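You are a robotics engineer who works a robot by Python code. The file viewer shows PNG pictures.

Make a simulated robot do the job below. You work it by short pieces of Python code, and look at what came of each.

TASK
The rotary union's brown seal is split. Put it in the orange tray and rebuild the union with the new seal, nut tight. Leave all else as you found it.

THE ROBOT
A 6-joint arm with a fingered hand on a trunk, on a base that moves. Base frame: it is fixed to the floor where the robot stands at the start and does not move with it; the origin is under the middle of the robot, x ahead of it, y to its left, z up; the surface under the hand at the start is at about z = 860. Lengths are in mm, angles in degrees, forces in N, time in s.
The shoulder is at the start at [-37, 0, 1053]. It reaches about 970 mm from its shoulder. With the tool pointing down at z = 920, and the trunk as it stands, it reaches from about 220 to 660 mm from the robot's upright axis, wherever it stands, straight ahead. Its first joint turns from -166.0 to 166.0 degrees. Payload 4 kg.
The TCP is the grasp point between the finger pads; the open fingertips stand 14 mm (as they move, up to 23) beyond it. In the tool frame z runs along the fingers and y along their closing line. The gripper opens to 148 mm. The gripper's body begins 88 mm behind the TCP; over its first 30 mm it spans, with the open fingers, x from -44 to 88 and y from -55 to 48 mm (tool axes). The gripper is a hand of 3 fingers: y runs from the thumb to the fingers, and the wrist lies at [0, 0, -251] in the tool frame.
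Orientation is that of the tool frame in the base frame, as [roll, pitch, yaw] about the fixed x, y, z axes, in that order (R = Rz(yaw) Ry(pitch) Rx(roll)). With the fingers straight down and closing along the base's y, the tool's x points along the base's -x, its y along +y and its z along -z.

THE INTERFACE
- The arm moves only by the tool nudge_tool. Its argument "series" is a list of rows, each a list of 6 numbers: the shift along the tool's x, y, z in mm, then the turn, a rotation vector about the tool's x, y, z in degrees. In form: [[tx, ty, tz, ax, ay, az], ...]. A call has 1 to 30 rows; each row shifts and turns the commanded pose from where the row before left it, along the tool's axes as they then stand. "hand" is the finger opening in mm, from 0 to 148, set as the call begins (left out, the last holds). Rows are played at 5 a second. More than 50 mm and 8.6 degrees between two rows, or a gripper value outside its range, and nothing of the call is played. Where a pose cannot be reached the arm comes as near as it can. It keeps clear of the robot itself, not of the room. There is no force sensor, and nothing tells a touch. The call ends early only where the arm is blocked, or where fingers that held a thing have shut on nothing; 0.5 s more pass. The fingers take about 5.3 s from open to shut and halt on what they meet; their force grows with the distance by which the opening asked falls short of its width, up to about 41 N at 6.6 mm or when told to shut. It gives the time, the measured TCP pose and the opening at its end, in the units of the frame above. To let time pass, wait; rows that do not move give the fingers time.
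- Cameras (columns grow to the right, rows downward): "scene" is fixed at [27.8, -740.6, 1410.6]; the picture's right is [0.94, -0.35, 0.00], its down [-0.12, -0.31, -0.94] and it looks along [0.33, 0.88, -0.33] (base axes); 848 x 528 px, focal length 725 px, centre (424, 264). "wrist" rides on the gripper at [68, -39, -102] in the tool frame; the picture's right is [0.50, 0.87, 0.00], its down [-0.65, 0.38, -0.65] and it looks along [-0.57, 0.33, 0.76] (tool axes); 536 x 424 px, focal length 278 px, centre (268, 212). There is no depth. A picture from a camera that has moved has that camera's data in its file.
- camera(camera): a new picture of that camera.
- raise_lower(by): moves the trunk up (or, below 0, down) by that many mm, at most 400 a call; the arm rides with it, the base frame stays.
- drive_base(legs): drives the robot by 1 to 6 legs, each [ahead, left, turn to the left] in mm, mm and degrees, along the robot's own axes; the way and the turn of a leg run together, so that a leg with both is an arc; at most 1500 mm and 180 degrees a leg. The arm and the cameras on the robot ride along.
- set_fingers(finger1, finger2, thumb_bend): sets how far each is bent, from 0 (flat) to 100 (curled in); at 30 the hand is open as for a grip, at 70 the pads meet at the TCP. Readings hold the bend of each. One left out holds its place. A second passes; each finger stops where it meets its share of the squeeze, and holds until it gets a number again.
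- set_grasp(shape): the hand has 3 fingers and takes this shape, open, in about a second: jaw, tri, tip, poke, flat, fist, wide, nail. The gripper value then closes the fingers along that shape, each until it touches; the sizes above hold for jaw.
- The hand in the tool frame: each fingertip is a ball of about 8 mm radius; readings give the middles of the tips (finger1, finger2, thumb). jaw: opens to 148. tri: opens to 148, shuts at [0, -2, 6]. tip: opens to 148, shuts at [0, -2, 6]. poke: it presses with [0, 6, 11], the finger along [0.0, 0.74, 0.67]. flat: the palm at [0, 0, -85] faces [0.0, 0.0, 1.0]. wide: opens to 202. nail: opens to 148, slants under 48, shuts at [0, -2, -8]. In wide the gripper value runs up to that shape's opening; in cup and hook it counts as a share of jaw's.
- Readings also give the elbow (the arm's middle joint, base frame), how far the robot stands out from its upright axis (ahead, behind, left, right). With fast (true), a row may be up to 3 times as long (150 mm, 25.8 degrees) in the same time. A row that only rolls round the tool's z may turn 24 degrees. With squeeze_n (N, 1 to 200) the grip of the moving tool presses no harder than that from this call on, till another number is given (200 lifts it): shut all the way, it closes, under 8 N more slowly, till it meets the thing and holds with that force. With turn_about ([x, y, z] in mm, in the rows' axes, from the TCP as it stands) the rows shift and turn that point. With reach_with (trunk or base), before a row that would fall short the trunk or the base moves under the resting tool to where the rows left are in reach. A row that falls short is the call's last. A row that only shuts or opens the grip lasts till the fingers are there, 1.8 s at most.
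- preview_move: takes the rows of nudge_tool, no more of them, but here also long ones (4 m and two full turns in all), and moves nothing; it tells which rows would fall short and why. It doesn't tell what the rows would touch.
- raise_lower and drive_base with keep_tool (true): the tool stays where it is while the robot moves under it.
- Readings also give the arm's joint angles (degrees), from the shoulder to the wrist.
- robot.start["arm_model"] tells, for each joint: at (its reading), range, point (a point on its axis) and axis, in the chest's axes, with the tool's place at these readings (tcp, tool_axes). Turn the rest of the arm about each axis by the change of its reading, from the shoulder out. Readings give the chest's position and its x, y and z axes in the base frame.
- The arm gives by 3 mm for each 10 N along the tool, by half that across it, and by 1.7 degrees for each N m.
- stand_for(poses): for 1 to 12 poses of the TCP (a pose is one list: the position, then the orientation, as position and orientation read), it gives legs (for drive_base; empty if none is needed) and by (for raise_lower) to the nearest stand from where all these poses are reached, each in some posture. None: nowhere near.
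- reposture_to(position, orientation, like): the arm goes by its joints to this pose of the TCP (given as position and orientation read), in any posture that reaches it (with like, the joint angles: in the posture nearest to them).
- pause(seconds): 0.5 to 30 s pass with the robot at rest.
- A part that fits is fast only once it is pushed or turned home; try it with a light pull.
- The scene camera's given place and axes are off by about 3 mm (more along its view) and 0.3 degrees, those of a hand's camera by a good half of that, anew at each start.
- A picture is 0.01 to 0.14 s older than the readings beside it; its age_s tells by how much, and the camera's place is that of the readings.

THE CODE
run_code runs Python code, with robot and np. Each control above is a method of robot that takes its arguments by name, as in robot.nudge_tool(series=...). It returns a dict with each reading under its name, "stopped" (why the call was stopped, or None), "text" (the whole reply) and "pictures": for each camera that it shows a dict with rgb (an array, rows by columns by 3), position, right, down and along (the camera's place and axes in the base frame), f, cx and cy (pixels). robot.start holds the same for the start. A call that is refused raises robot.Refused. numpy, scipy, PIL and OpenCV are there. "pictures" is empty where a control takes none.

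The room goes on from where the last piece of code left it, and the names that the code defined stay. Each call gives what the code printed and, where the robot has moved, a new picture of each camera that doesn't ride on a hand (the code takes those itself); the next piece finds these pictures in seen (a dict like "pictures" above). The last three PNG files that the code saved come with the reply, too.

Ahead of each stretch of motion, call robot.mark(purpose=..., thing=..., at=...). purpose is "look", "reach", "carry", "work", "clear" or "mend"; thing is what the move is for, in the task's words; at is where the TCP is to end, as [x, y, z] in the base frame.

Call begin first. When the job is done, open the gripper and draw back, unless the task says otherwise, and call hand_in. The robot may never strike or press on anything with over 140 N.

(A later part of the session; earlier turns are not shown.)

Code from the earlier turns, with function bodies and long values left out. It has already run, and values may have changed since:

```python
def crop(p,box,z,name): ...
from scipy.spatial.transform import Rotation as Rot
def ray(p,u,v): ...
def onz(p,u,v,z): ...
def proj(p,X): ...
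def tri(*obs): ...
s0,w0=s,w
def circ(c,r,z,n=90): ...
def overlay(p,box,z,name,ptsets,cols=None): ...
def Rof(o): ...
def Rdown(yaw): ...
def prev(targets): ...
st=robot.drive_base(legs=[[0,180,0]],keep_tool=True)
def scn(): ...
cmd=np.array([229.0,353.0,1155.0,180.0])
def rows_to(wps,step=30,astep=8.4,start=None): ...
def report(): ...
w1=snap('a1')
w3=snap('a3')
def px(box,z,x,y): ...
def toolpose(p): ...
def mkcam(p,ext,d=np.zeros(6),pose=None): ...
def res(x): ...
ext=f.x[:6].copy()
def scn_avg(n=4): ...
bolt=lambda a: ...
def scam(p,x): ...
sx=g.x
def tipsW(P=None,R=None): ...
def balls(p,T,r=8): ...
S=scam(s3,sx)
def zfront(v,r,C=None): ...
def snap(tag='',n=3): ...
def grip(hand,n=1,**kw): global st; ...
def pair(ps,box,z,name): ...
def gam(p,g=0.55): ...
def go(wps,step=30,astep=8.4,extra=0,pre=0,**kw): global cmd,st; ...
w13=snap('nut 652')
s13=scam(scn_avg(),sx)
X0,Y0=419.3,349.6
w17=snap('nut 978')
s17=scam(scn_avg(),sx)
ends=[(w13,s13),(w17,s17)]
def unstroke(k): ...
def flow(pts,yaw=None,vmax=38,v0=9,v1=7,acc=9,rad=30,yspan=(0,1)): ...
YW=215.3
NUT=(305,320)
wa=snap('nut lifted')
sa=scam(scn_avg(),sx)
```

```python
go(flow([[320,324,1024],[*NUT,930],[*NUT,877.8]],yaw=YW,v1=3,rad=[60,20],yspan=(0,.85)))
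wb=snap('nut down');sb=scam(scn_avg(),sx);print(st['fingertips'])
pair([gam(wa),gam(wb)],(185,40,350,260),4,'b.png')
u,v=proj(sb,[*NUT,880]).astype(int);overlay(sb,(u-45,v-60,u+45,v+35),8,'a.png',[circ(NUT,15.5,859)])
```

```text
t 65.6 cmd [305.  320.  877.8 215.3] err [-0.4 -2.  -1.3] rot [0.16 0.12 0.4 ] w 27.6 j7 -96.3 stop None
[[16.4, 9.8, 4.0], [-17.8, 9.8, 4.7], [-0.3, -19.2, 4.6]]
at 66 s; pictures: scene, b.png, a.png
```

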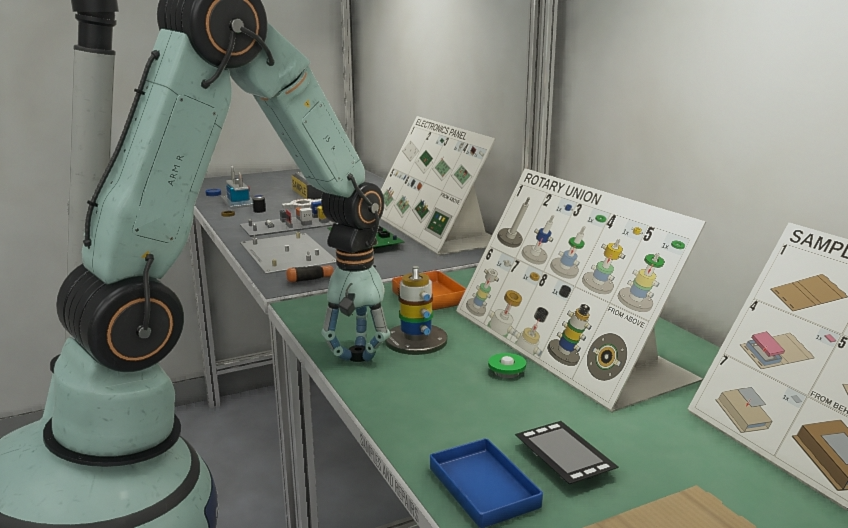

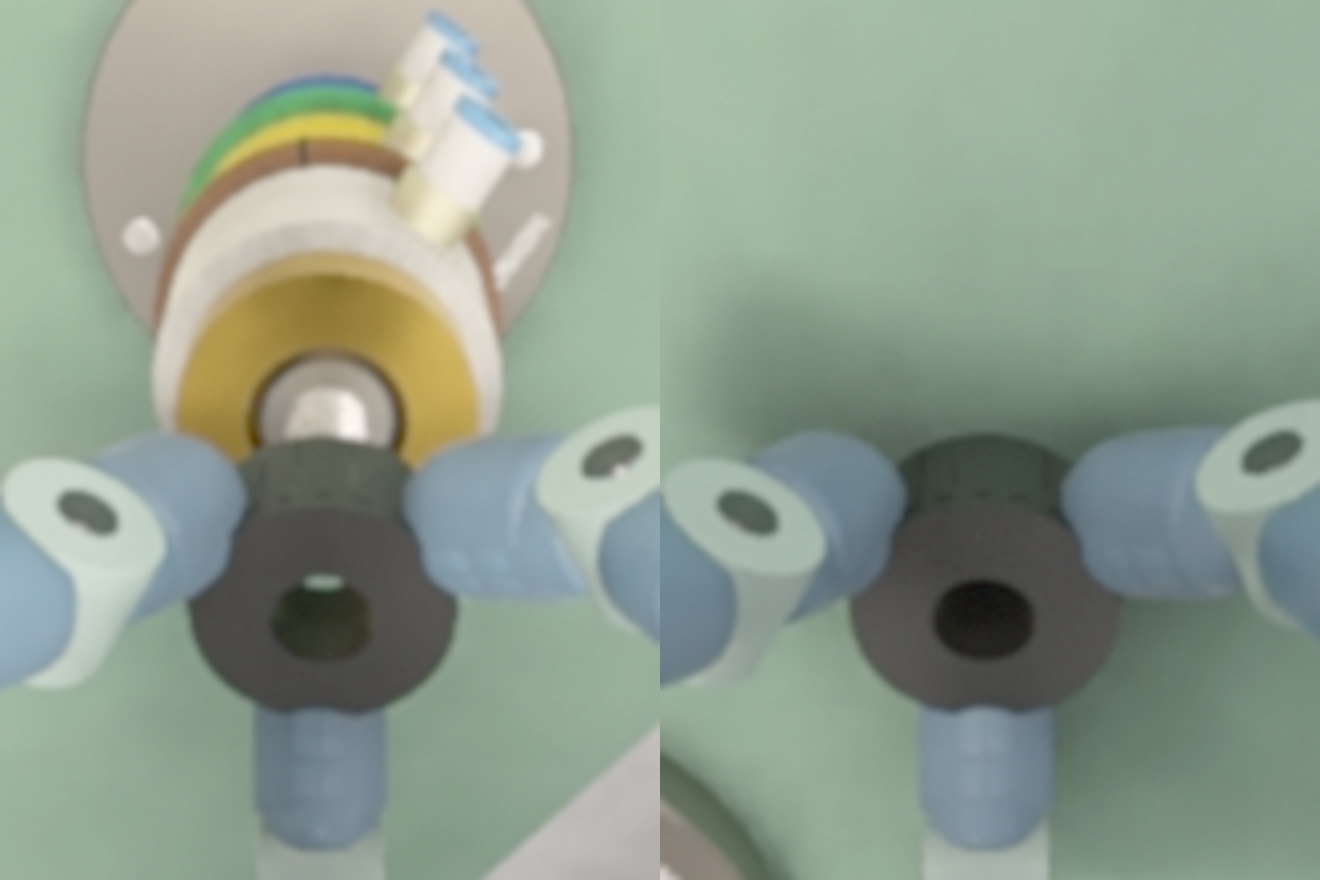

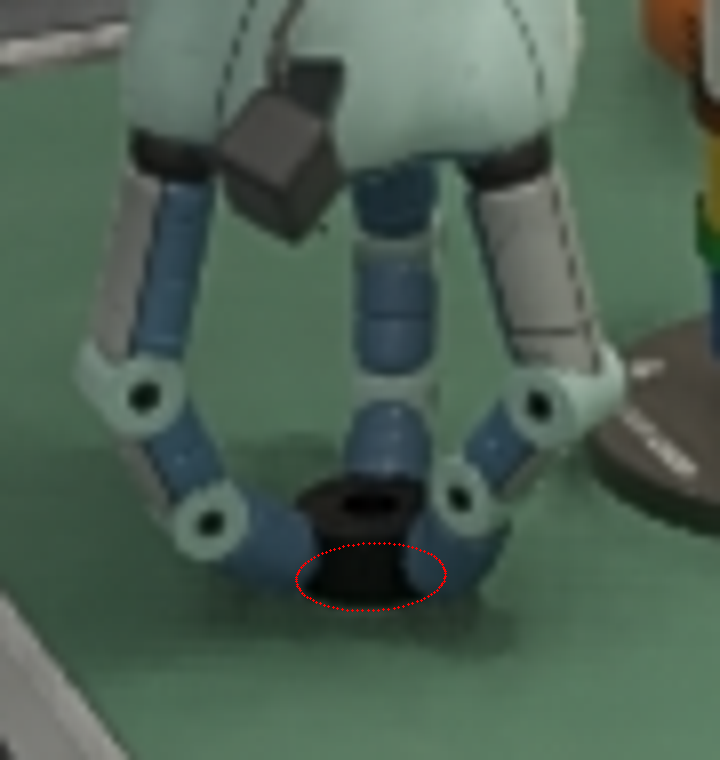

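```python
X0,Y0=419.3,349.3
robot.mark(purpose='clear',thing='nut',at=[*NUT,878])
grip(42)
w_nutdown=snap('nut released')
robot.mark(purpose='reach',thing='white body with brass ring',at=[X0,Y0,967])
go(flow([[NUT[0],NUT[1],930],[335,328,1030],[X0,Y0,1030],[X0,Y0,1008]],rad=[25,50,12]),hand=70)
wc=snap('over white');sc=scam(scn_avg(),sx);print(st['fingertips'])
pair([gam(w_nutdown),gam(wc,.8)],(175,40,360,260),4,'b.png')
overlay(sc,(335,230,460,375),7,'a.png',[circ(NUT,15.5,859)])
```

```text
t 66.6 cmd [305.  320.  877.8 215.3] err [-0.8 -2.2  0.5] rot [0.08 0.06 0.4 ] w 43.4 j7 -96.3 stop None
[[24.5, 14.5, 5.8], [-25.7, 13.1, 6.4], [-0.3, -28.9, 5.4]]
t 69.1 cmd [ 419.3  349.3 1008.   215.3] err [ 0.3 -1.5 -0.2] rot [0.16 0.12 0.4 ] w 68.9 j7 -101.5 stop None
[[37.2, 20.9, 6.2], [-37.1, 21.1, 5.8], [0.1, -43.0, 5.7]]
at 69 s; pictures: scene, b.png, a.png
```

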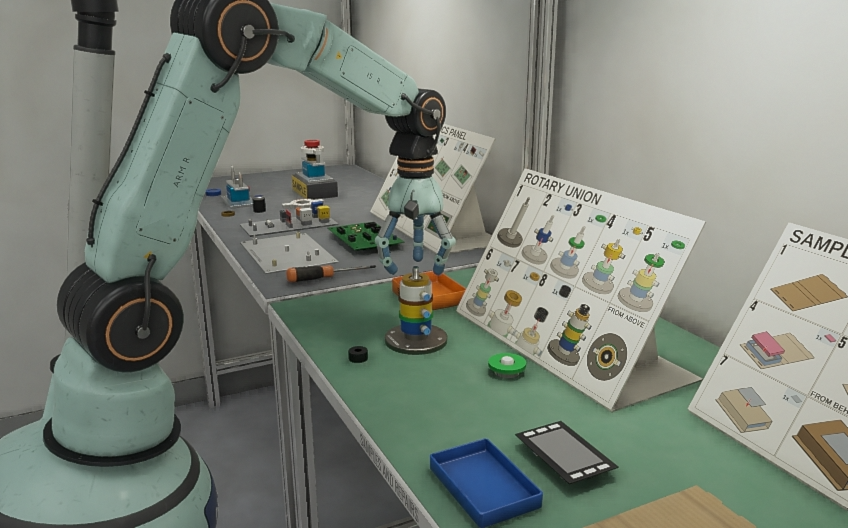

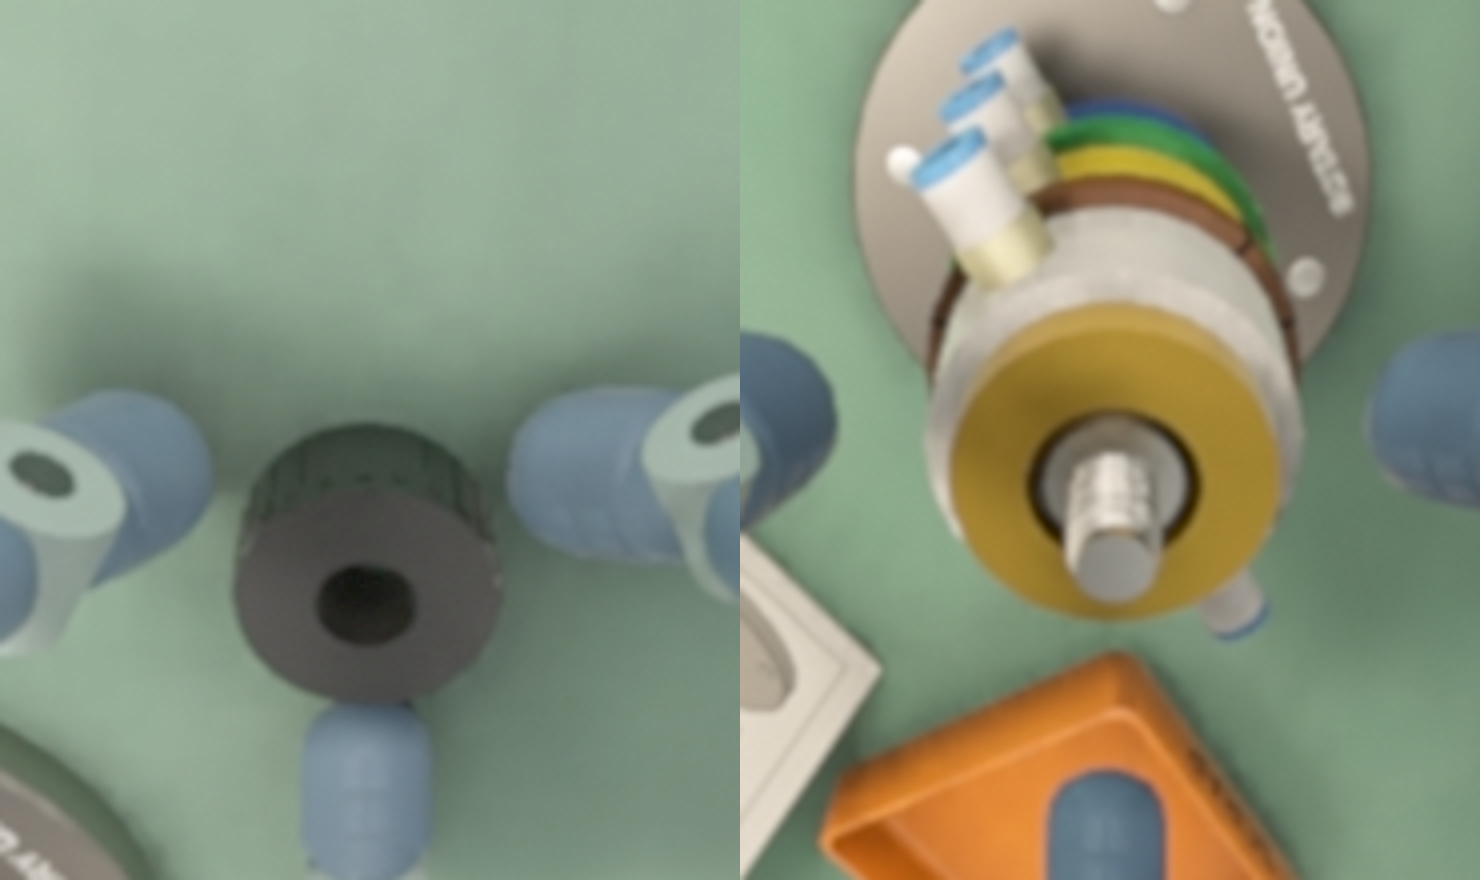

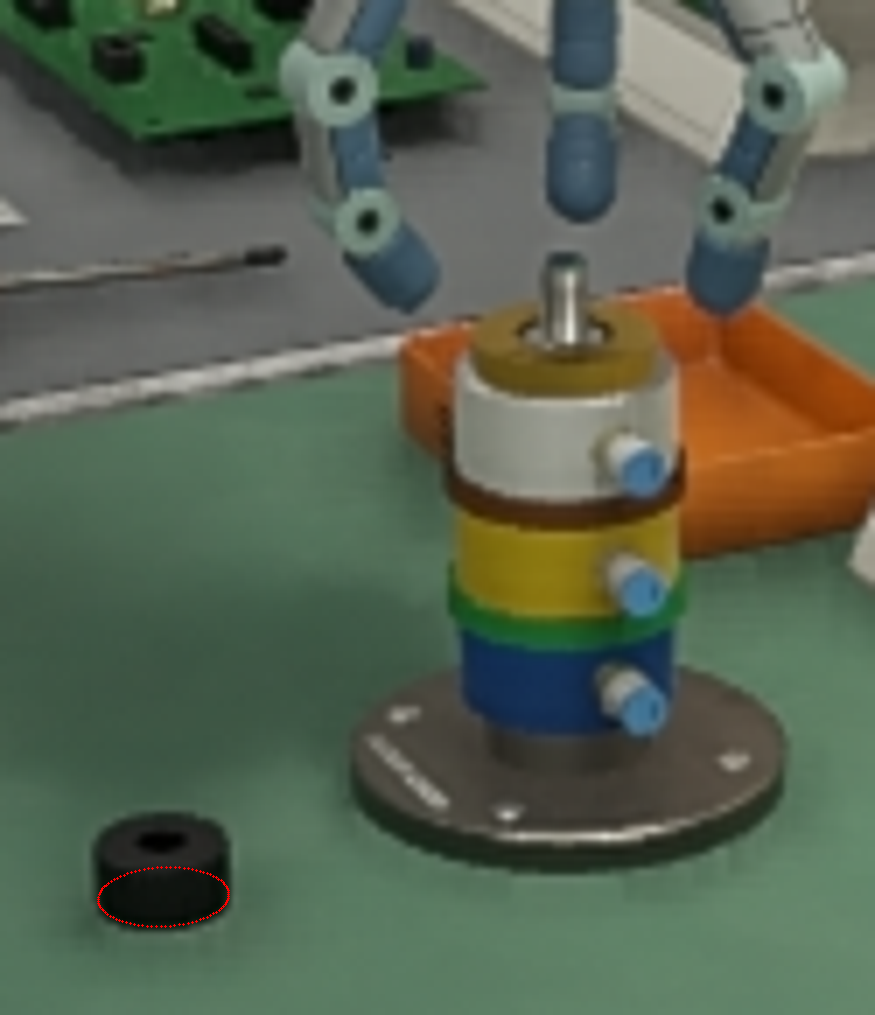

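```python
go(flow([[420.1,349.0,1000],[420.1,349.0,967]],vmax=14,v1=5))
wd_=snap('at white');sd=scam(scn_avg(),sx);print(st['fingertips'])
def toolcam(p): return mkcam(p,ext,pose=(np.zeros(3),Rot.identity()))
TC=toolcam(wd_)
overlay(TC,(130,60,400,320),4,'b.png',[circ((0,0),27,-3),circ((0,0),22,-11),circ((0,0),5,-30)])
overlay(sd,(370,230,460,360),7,'a.png',[])
```

```text
t 70.3 cmd [420.1 349.  967.  215.3] err [ 1.6  0.2 -1.6] rot [0.16 0.12 0.4 ] w 68.9 j7 -101.3 stop None
[[37.2, 20.9, 6.2], [-37.1, 21.1, 5.8], [0.1, -43.0, 5.7]]
at 70 s; pictures: scene, b.png, a.png
```

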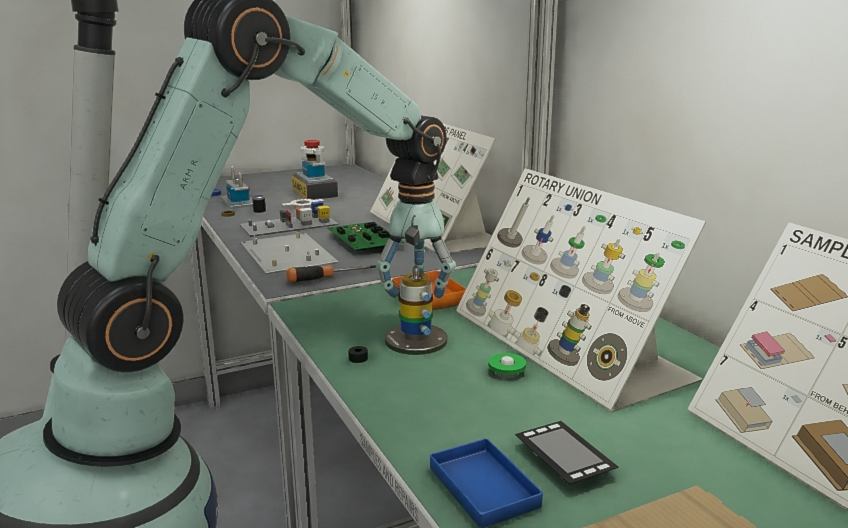

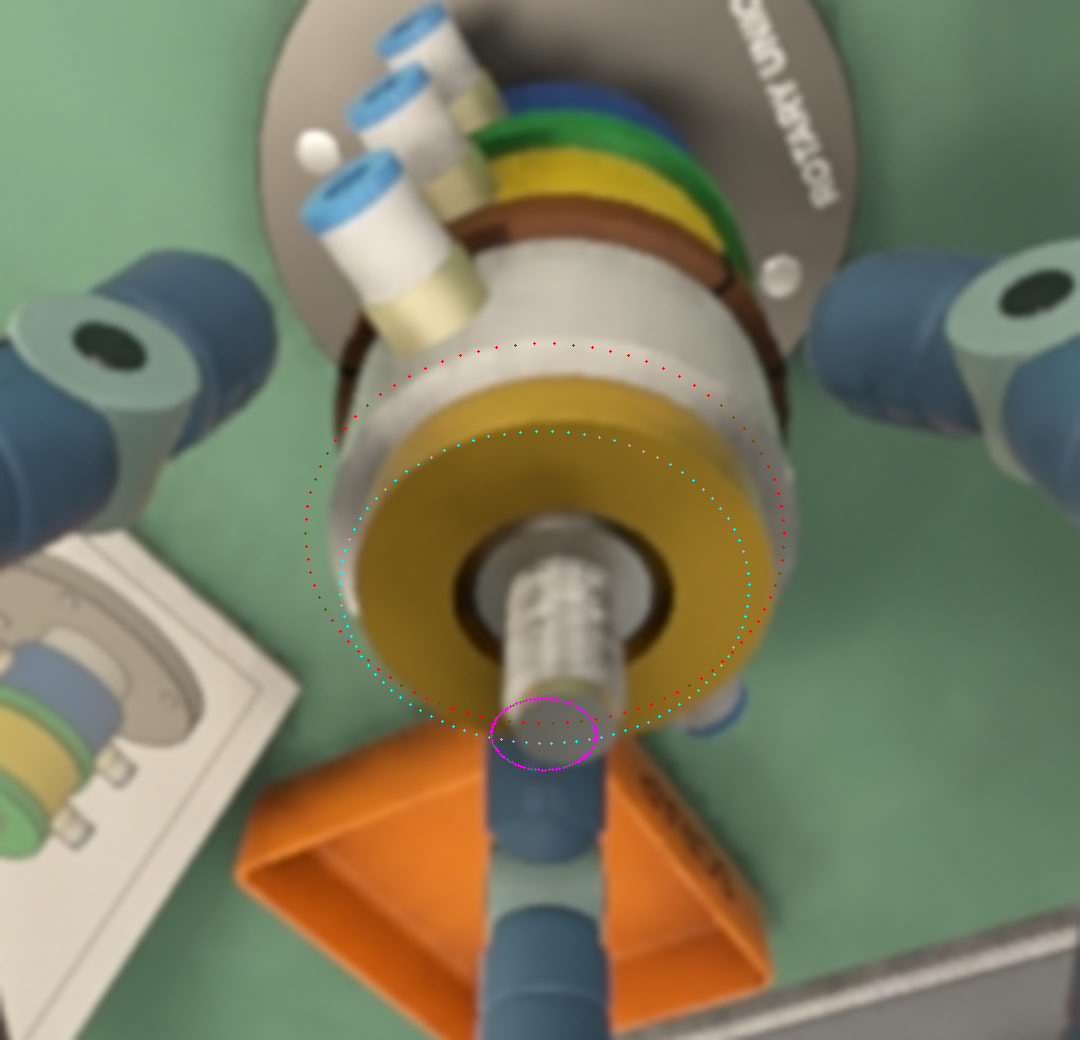

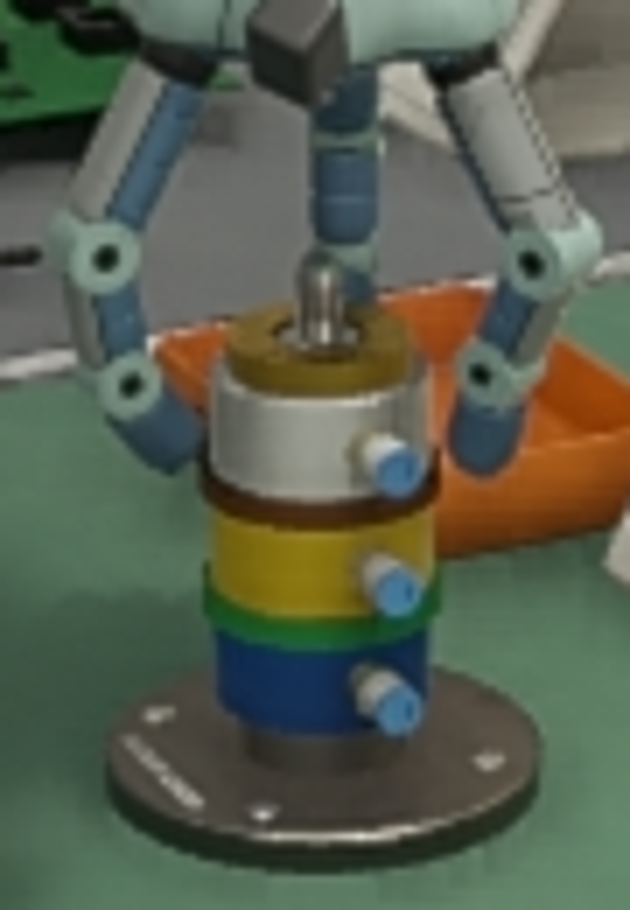

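```python
def cmdcam(p): return mkcam(p,ext,pose=(p['cmd'][:3],Rdown(p['cmd'][3])))
print(onz(cmdcam(wd_),130+565/4,60+731/4,996.3),onz(cmdcam(wc),175+375/4,40+567/4,996.3))
X0,Y0=418.4,349.7
go([[X0,Y0,967,YW]],hand=0,squeeze_n=22,extra=6)
we=snap('white gripped');se=scam(scn_avg(),sx);print(st['fingertips'])
overlay(toolcam(we),(130,60,400,320),4,'b.png',[circ((0,0),26,-2.5),circ((0,0),22,-10.5),circ((0,0),5,-29.3)])
overlay(se,(370,230,460,360),7,'a.png',[])
```

```text
[418.31 349.96 996.3 ] [418.3  349.86 996.3 ]
t 71.9 cmd [418.4 349.7 967.  215.3] err [ 1.4 -1.4 -0.8] rot [0.08 0.06 0.4 ] w 47.9 j7 -101.2 stop None
[[27.9, 16.4, 5.0], [-28.4, 16.3, 4.9], [-0.2, -29.9, 5.7]]
at 72 s; pictures: scene, b.png, a.png
```

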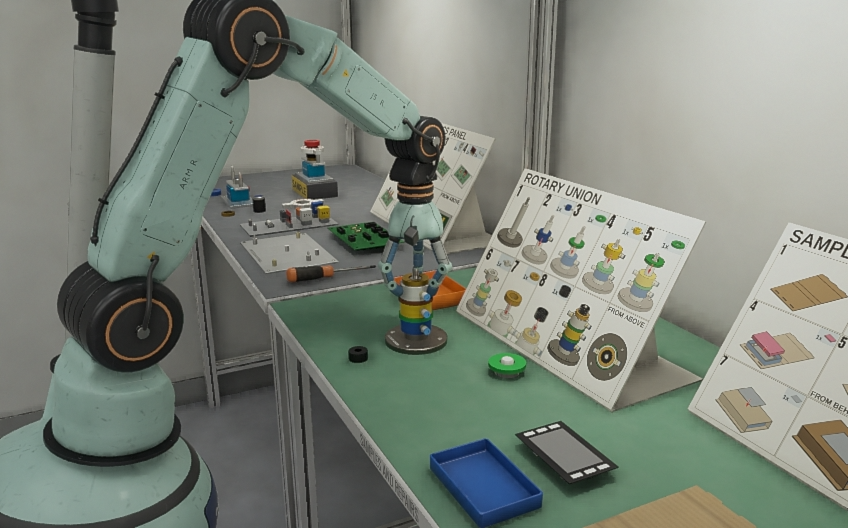

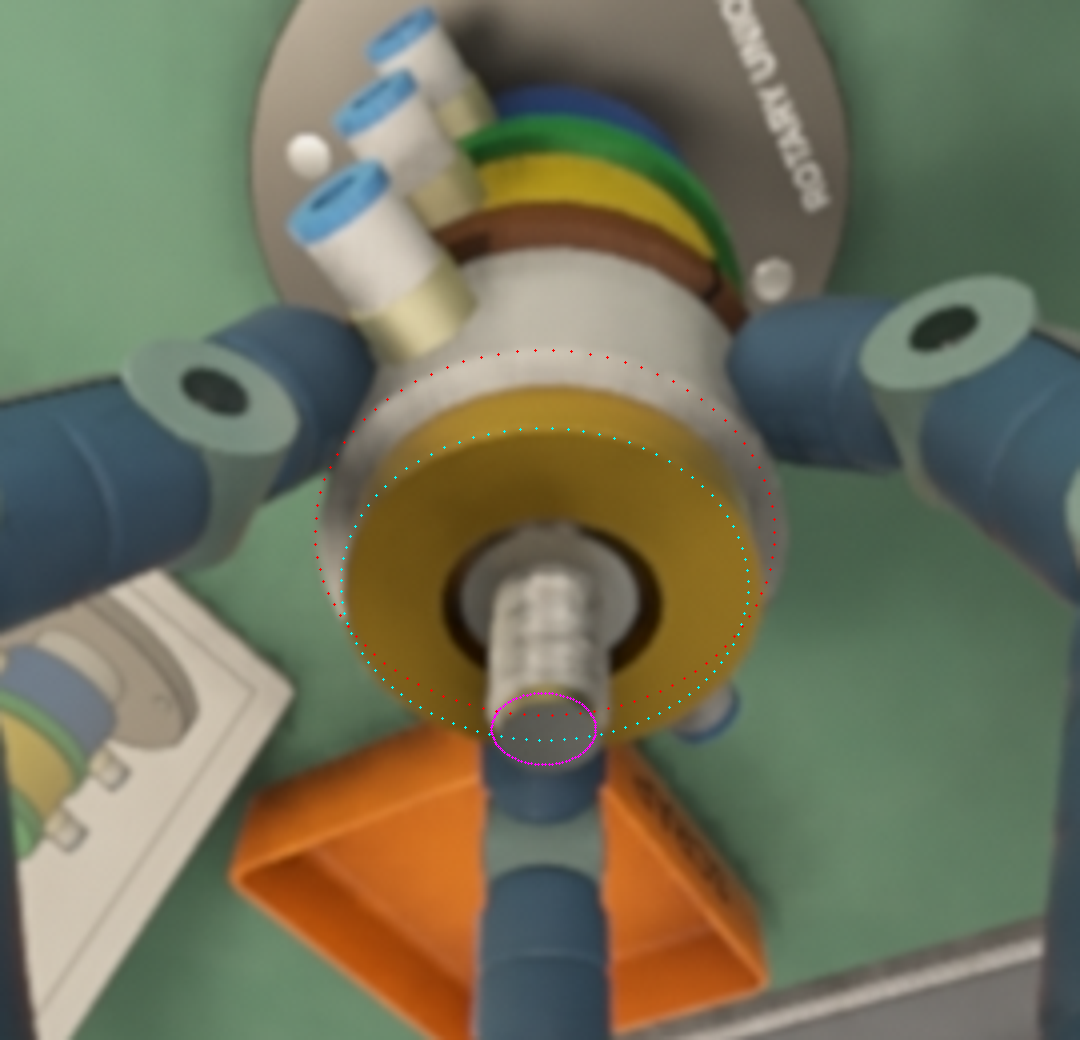

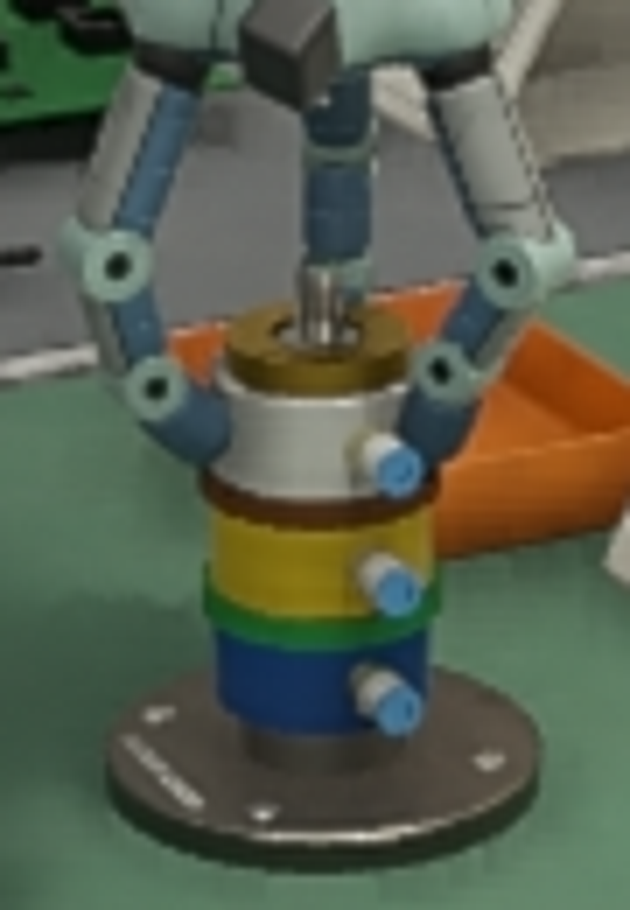

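```python
WHT=(370,220)
robot.mark(purpose='carry',thing='white body with brass ring',at=[*WHT,881.5])
go(flow([[X0,Y0,1030]],v0=3,vmax=10,v1=5,acc=3))
wf=snap('white lifted');sf=scam(scn_avg(),sx);print(st['fingertips'])
overlay(toolcam(wf),(130,60,400,320),4,'b.png',[circ((0,0),26,-2.5),circ((0,0),22,-10.5)])
overlay(sf,(370,200,460,360),6,'a.png',[])
```

```text
t 74.0 cmd [ 418.4  349.7 1030.   215.3] err [-0.6  0.9 -1.5] rot [0.08 0.06 0.4 ] w 47.4 j7 -101.4 stop None
[[27.9, 16.4, 5.0], [-28.4, 16.3, 4.9], [-0.2, -29.9, 5.7]]
at 74 s; pictures: scene, b.png, a.png
```

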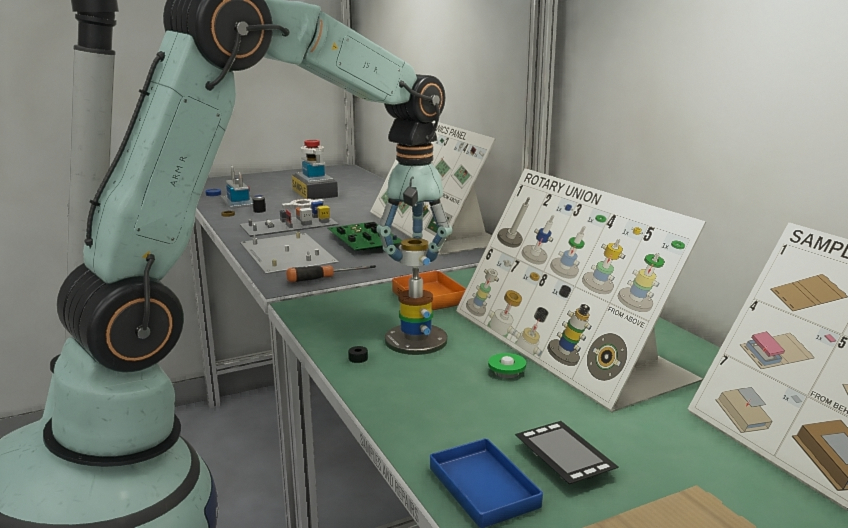

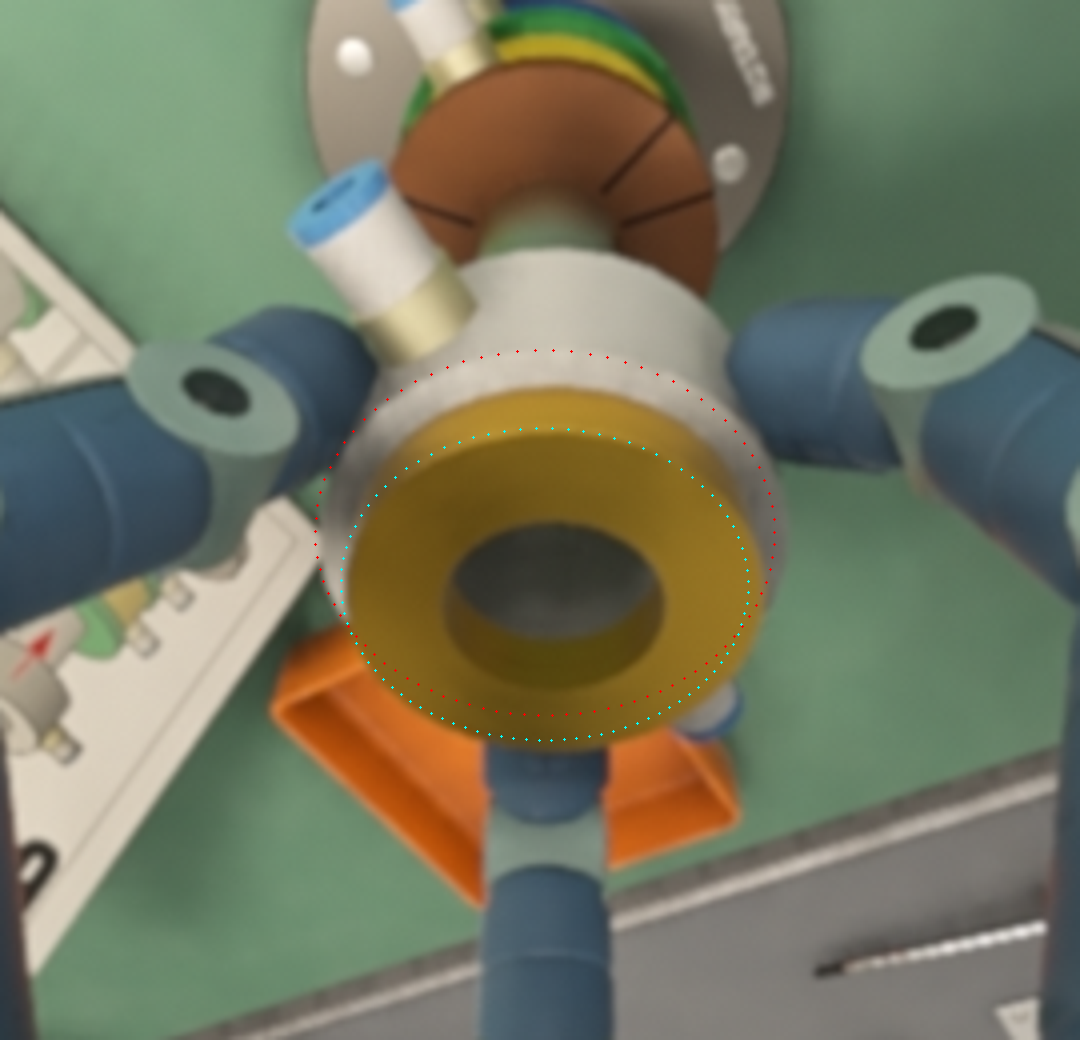

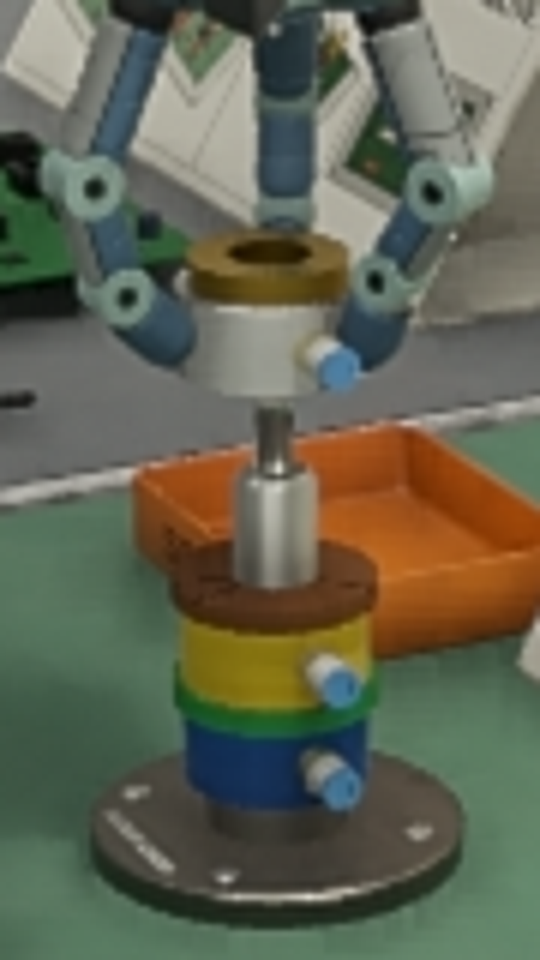

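```python
go(flow([[375,232,1030],[*WHT,940],[*WHT,881.4]],v0=6,acc=6,vmax=32,v1=2.5,rad=[60,20]))
wg=snap('white down')
robot.mark(purpose='clear',thing='white body with brass ring',at=[*WHT,881.4])
grip(64)
w_whitedown=snap('white released');sg=scam(scn_avg(),sx)
pair([wf,wg,w_whitedown],(195,90,340,260),3,'b.png')
u,v=proj(sg,[*WHT,880]).astype(int);overlay(sg,(u-45,v-60,u+45,v+35),8,'a.png',[circ(WHT,26.5,859)])
```

```text
t 77.1 cmd [370.  220.  881.4 215.3] err [ 0.5 -0.7 -0.8] rot [0.16 0.12 0.4 ] w 47.8 j7 -118.3 stop None
t 78.1 cmd [370.  220.  881.4 215.3] err [ 0.5 -0.7 -0.8] rot [0.08 0.06 0.4 ] w 64.6 j7 -118.3 stop None
[[33.7, 19.7, 6.3], [-35.1, 20.3, 6.4], [-0.1, -40.0, 5.7]]
at 78 s; pictures: scene, b.png, a.png
```

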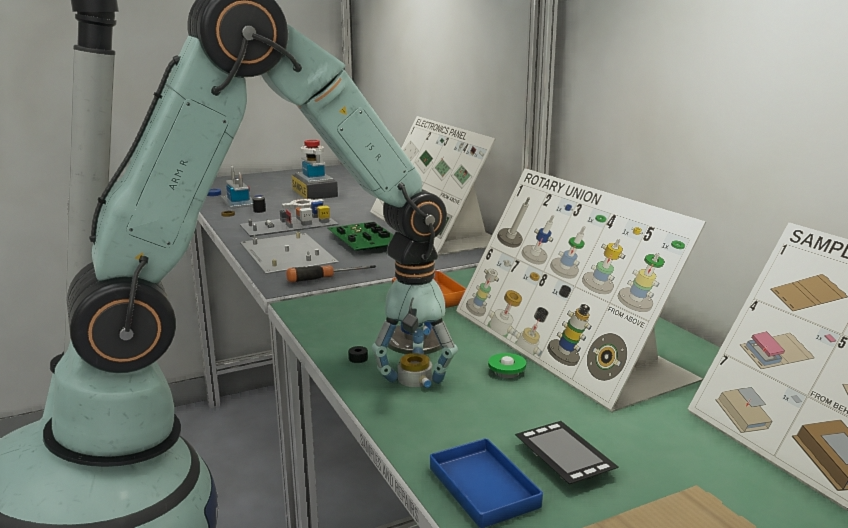

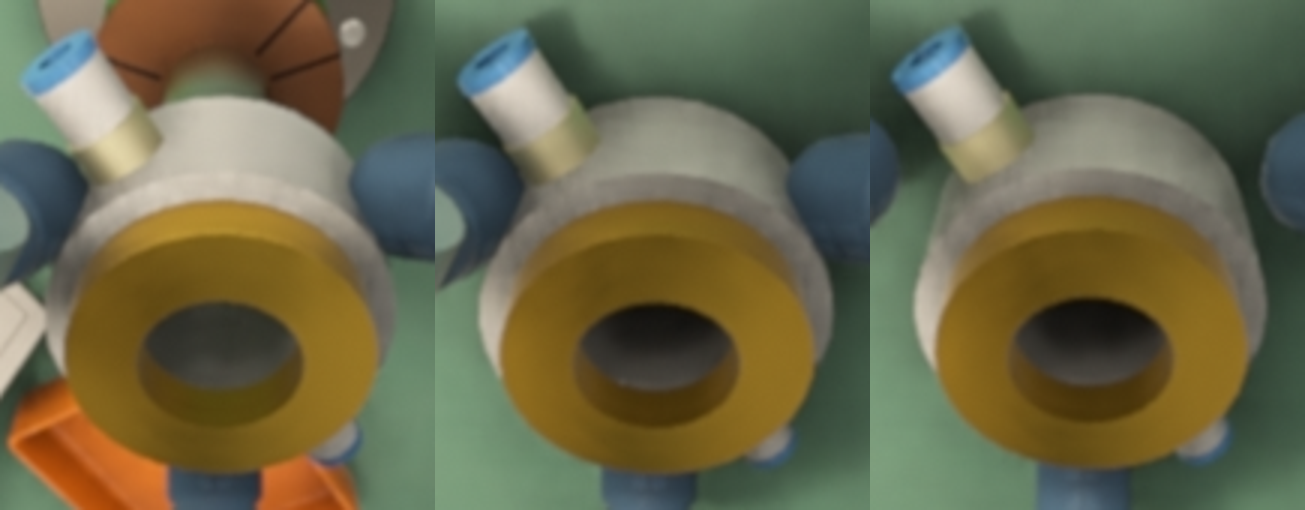

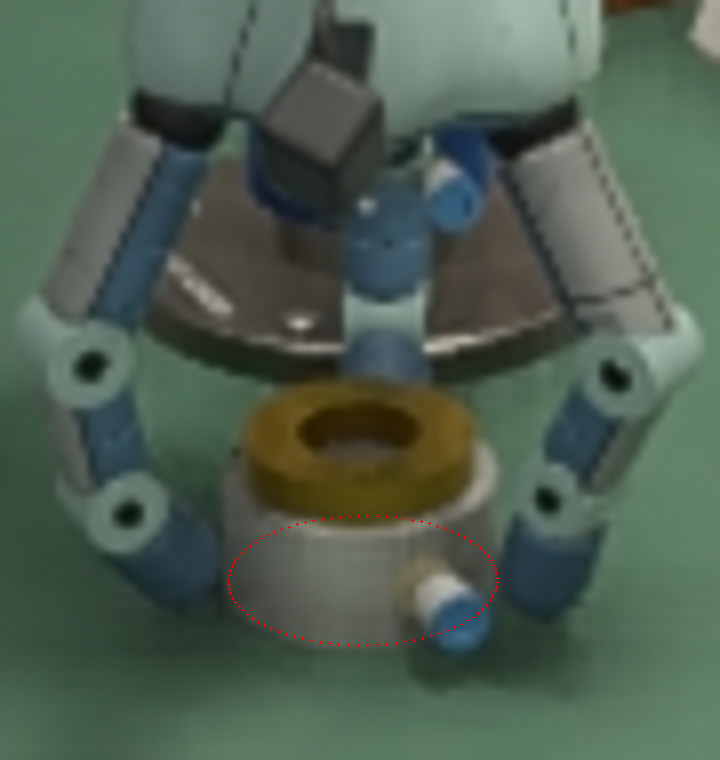

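```python
X0,Y0=418.3,349.9
robot.mark(purpose='reach',thing='brown seal',at=[X0,Y0,948])
go(flow([[*WHT,940],[378,245,1032],[X0,Y0,1032],[X0,Y0,948]],rad=[20,60,22],v1=5),hand=74)
wh=snap('at brown');sh=scam(scn_avg(),sx);print(st['fingertips'])
overlay(toolcam(wh),(130,60,400,330),4,'b.png',[circ((0,0),29,2.8),circ((0,0),29,10.2),circ((0,0),5,-48.8)])
overlay(sh,(370,230,460,360),7,'a.png',[balls(S,tipsW())])
```

```text
t 81.0 cmd [418.3 349.9 948.  215.3] err [ 0.  -0.7 -0.8] rot [0.16 0.12 0.4 ] w 73.7 j7 -101.0 stop None
[[38.8, 22.4, 6.3], [-38.1, 23.4, 6.2], [-0.5, -44.3, 6.1]]
at 81 s; pictures: scene, b.png, a.png
```

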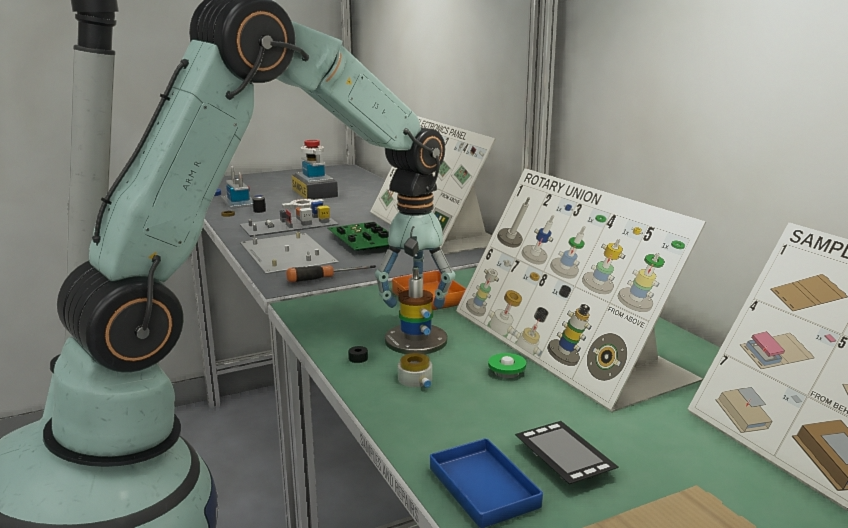

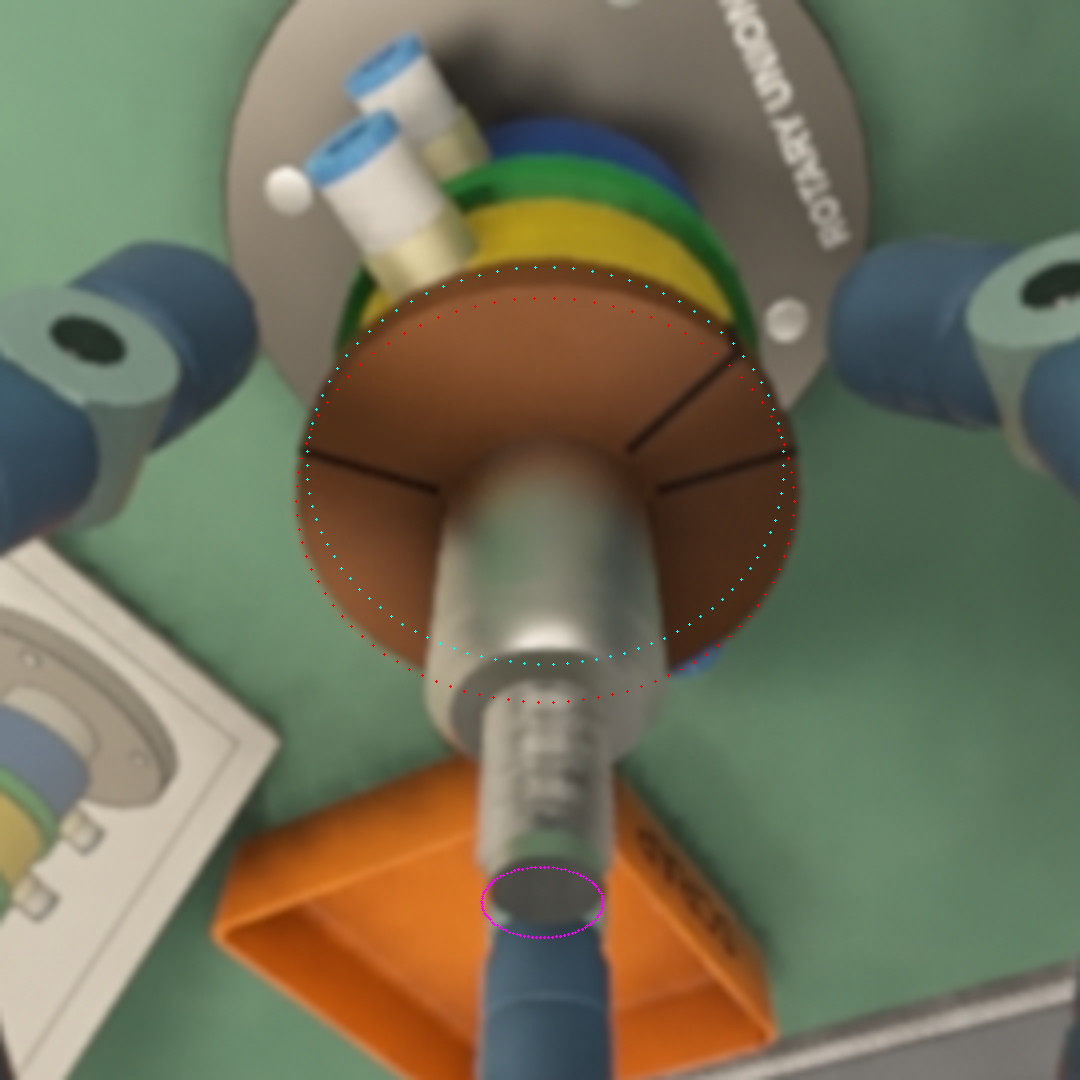

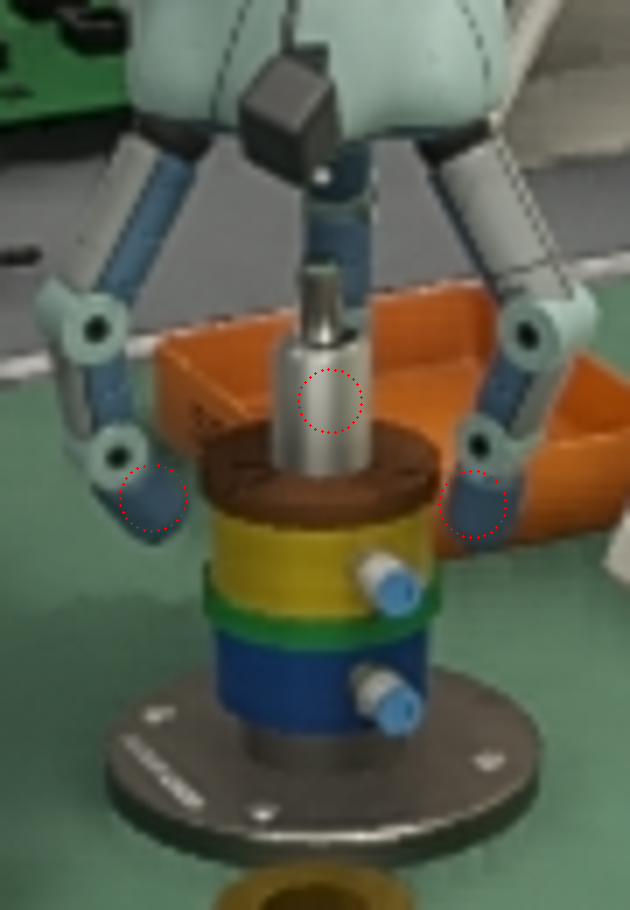

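```python
grip(0,squeeze_n=15)
wi=snap('brown gripped');si=scam(scn_avg(),sx)
robot.mark(purpose='carry',thing='brown seal',at=[505,525,885])
go(flow([[X0,Y0,1022]],v0=3,vmax=10,v1=6,acc=2))
wj=snap('brown lifted');sj=scam(scn_avg(),sx);print(st['fingertips'])
pair([wi,wj],(160,50,380,330),3,'b.png')
pair([si,sj],(370,200,460,360),6,'a.png')
# tray rim corners from the wrist views
cw=lambda p: mkcam(p,ext)
print(tri((cw(w0),466/2,508/2),(cw(wh),130+215/4,60+937/4),(cw(wf),130+272/4,60+711/4),(cw(w1),931/2,283/2),(S,370+580/6,250+236/6)))
print(tri((cw(w0),577/2,539/2),(cw(wh),130+777/4,60+1036/4),(cw(wf),130+740/4,60+821/4),(S,370+410/6,250+122/6)))
print(tri((cw(w0),627/2,476/2),(cw(w3),70/2,287/2),(S,370+134/6,250+172/6)))
print(tri((cw(w0),504/2,436/2),(cw(w3),259/2,169/2),(cw(wc),175+385/4,40+705/4),(cw(w1),839/2,175/2)))
```

```text
t 82.2 cmd [418.3 349.9 948.  215.3] err [ 0.2 -0.7 -0.8] rot [0.08 0.06 0.4 ] w 55.1 j7 -101.0 stop None
[[31.1, 18.5, 6.2], [-31.0, 16.5, 6.2], [0.0, -34.0, 6.6]]
t 84.6 cmd [ 418.3  349.9 1022.   215.3] err [-0.1 -0.6 -0.4] rot [0.08 0.06 0.4 ] w 55.6 j7 -101.4 stop None
[[31.1, 18.5, 6.2], [-30.5, 16.6, 5.0], [0.3, -34.0, 5.4]]
(array([568.4, 471.4, 889.1]), [1.0, 0.6, 0.8, 0.8, 0.8])
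(array([469. , 521.9, 935.2]), [32.3, 34.1, 29.2, 55.8])
(array([450.9, 584.4, 887.8]), [0.9, 0.3, 1.0])
(array([464.9, 460.3, 885.9]), [1.1, 0.7, 0.7, 0.7])
at 85 s; pictures: scene, b.png, a.png
```

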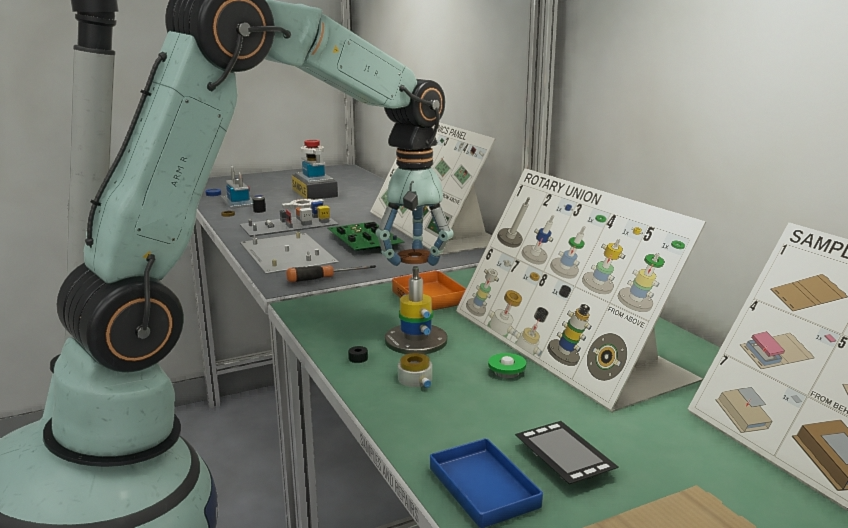

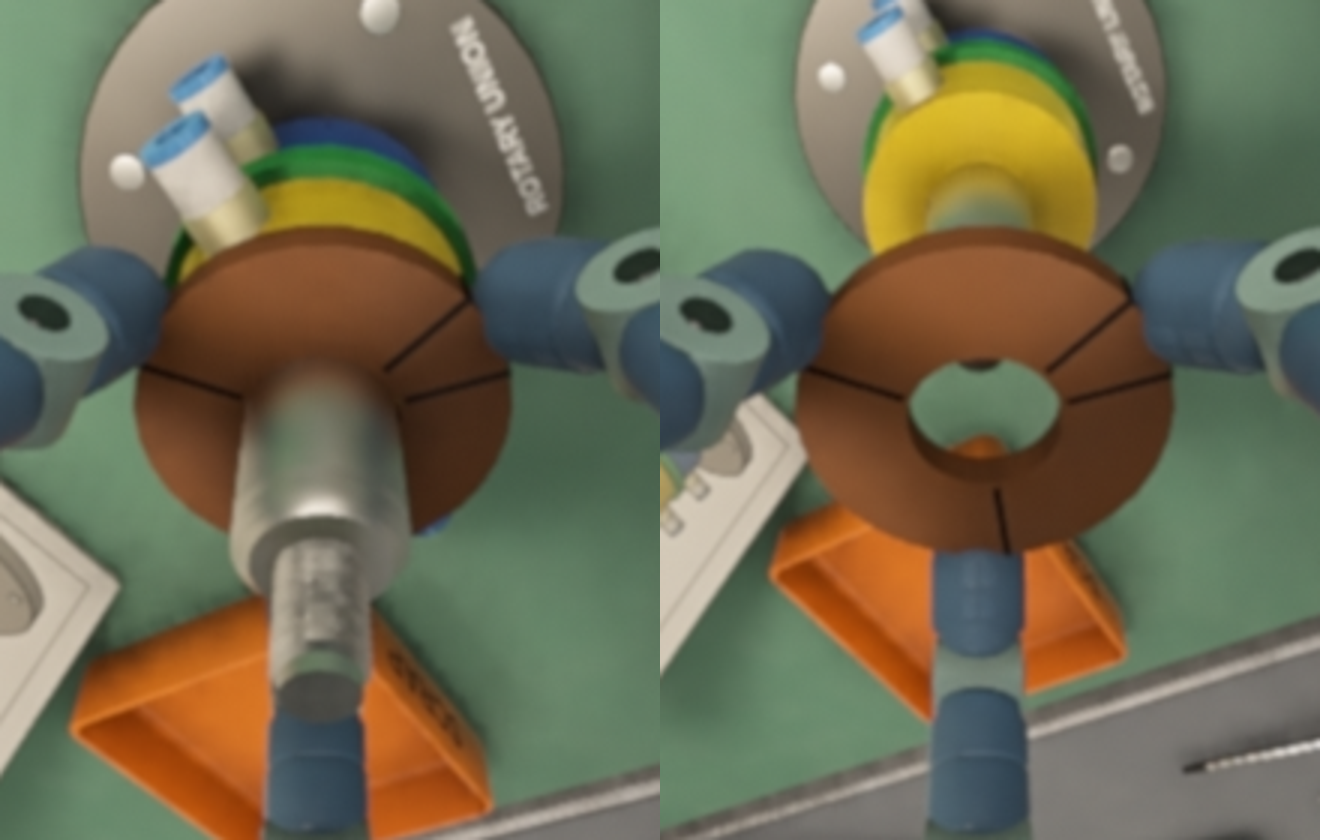

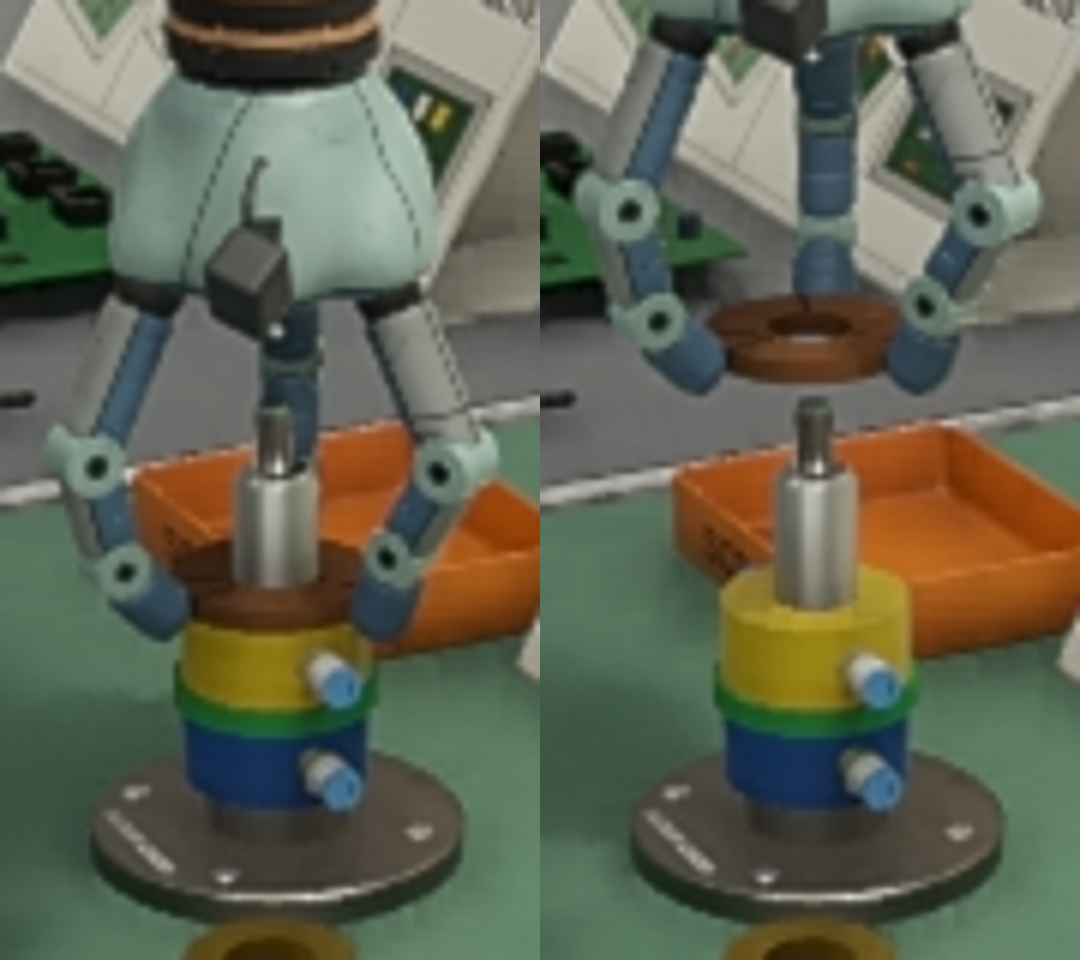

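```python
print(tri((cw(w0),577/2,539/2),(S,370+410/6,250+122/6)))
cj=cmdcam(wj);Pj=cmd[:3]+[0,0,-.6];Rj=Rdown(YW)
for o in ([(cj,160+642/3,50+263/3),(S,370+(659-540)/6,200+320/6)],[(cj,160+46/3,50+315/3),(S,370+(925-540)/6,200+305/6)]):
    X,e=tri(*o);t=Rj.inv().apply(X-Pj);print(t,e,t[:2]@[.866,.5],-t[1])
def fing(al,rz,w=0):
    a=np.radians(al);er=np.array([np.cos(a),np.sin(a),0]);et=np.array([-np.sin(a),np.cos(a),0])
    return np.array([Pj+Rj.apply(er*r+et*w+[0,0,z]) for r,z in rz])
th=np.linspace(0,6.283,30);kn=[(49+8*np.cos(t),-8+8*np.sin(t)) for t in th]
sets=[fing(30,kn,9),fing(30,kn,-9),fing(-90,kn,9),fing(-90,kn,-9)]
overlay(sj,(375,215,455,280),12,'a.png',sets)
overlay(cj,(100,70,440,270),3,'b.png',sets)
# board plane
for uv in [((w0,453/2,455/2),(wh,130+280/4,60+740/4),(wd_,130+302/4,60+689/4))]: print(tri(*[(cw(p),u,v) for p,u,v in uv],(S,456.7,311.3)))
print(onz(S,613,410,859),onz(S,702,379,859))
```

```text
(array([556.9, 595.9, 887.8]), [1.2, 1.2])
[48.45 17.4  -9.3 ] [0.2, 0.2] 50.66142819990741 -17.399039426315714
[  8.19 -42.72 -13.6 ] [0.2, 0.2] -14.265377429650076 42.72048580607741
(array([532.1, 437.2, 862.3]), [0.8, 0.2, 1.1, 0.6])
[605.81  28.53 859.  ] [790.67  58.28 859.  ]
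at 85 s; pictures: a.png, b.png
```

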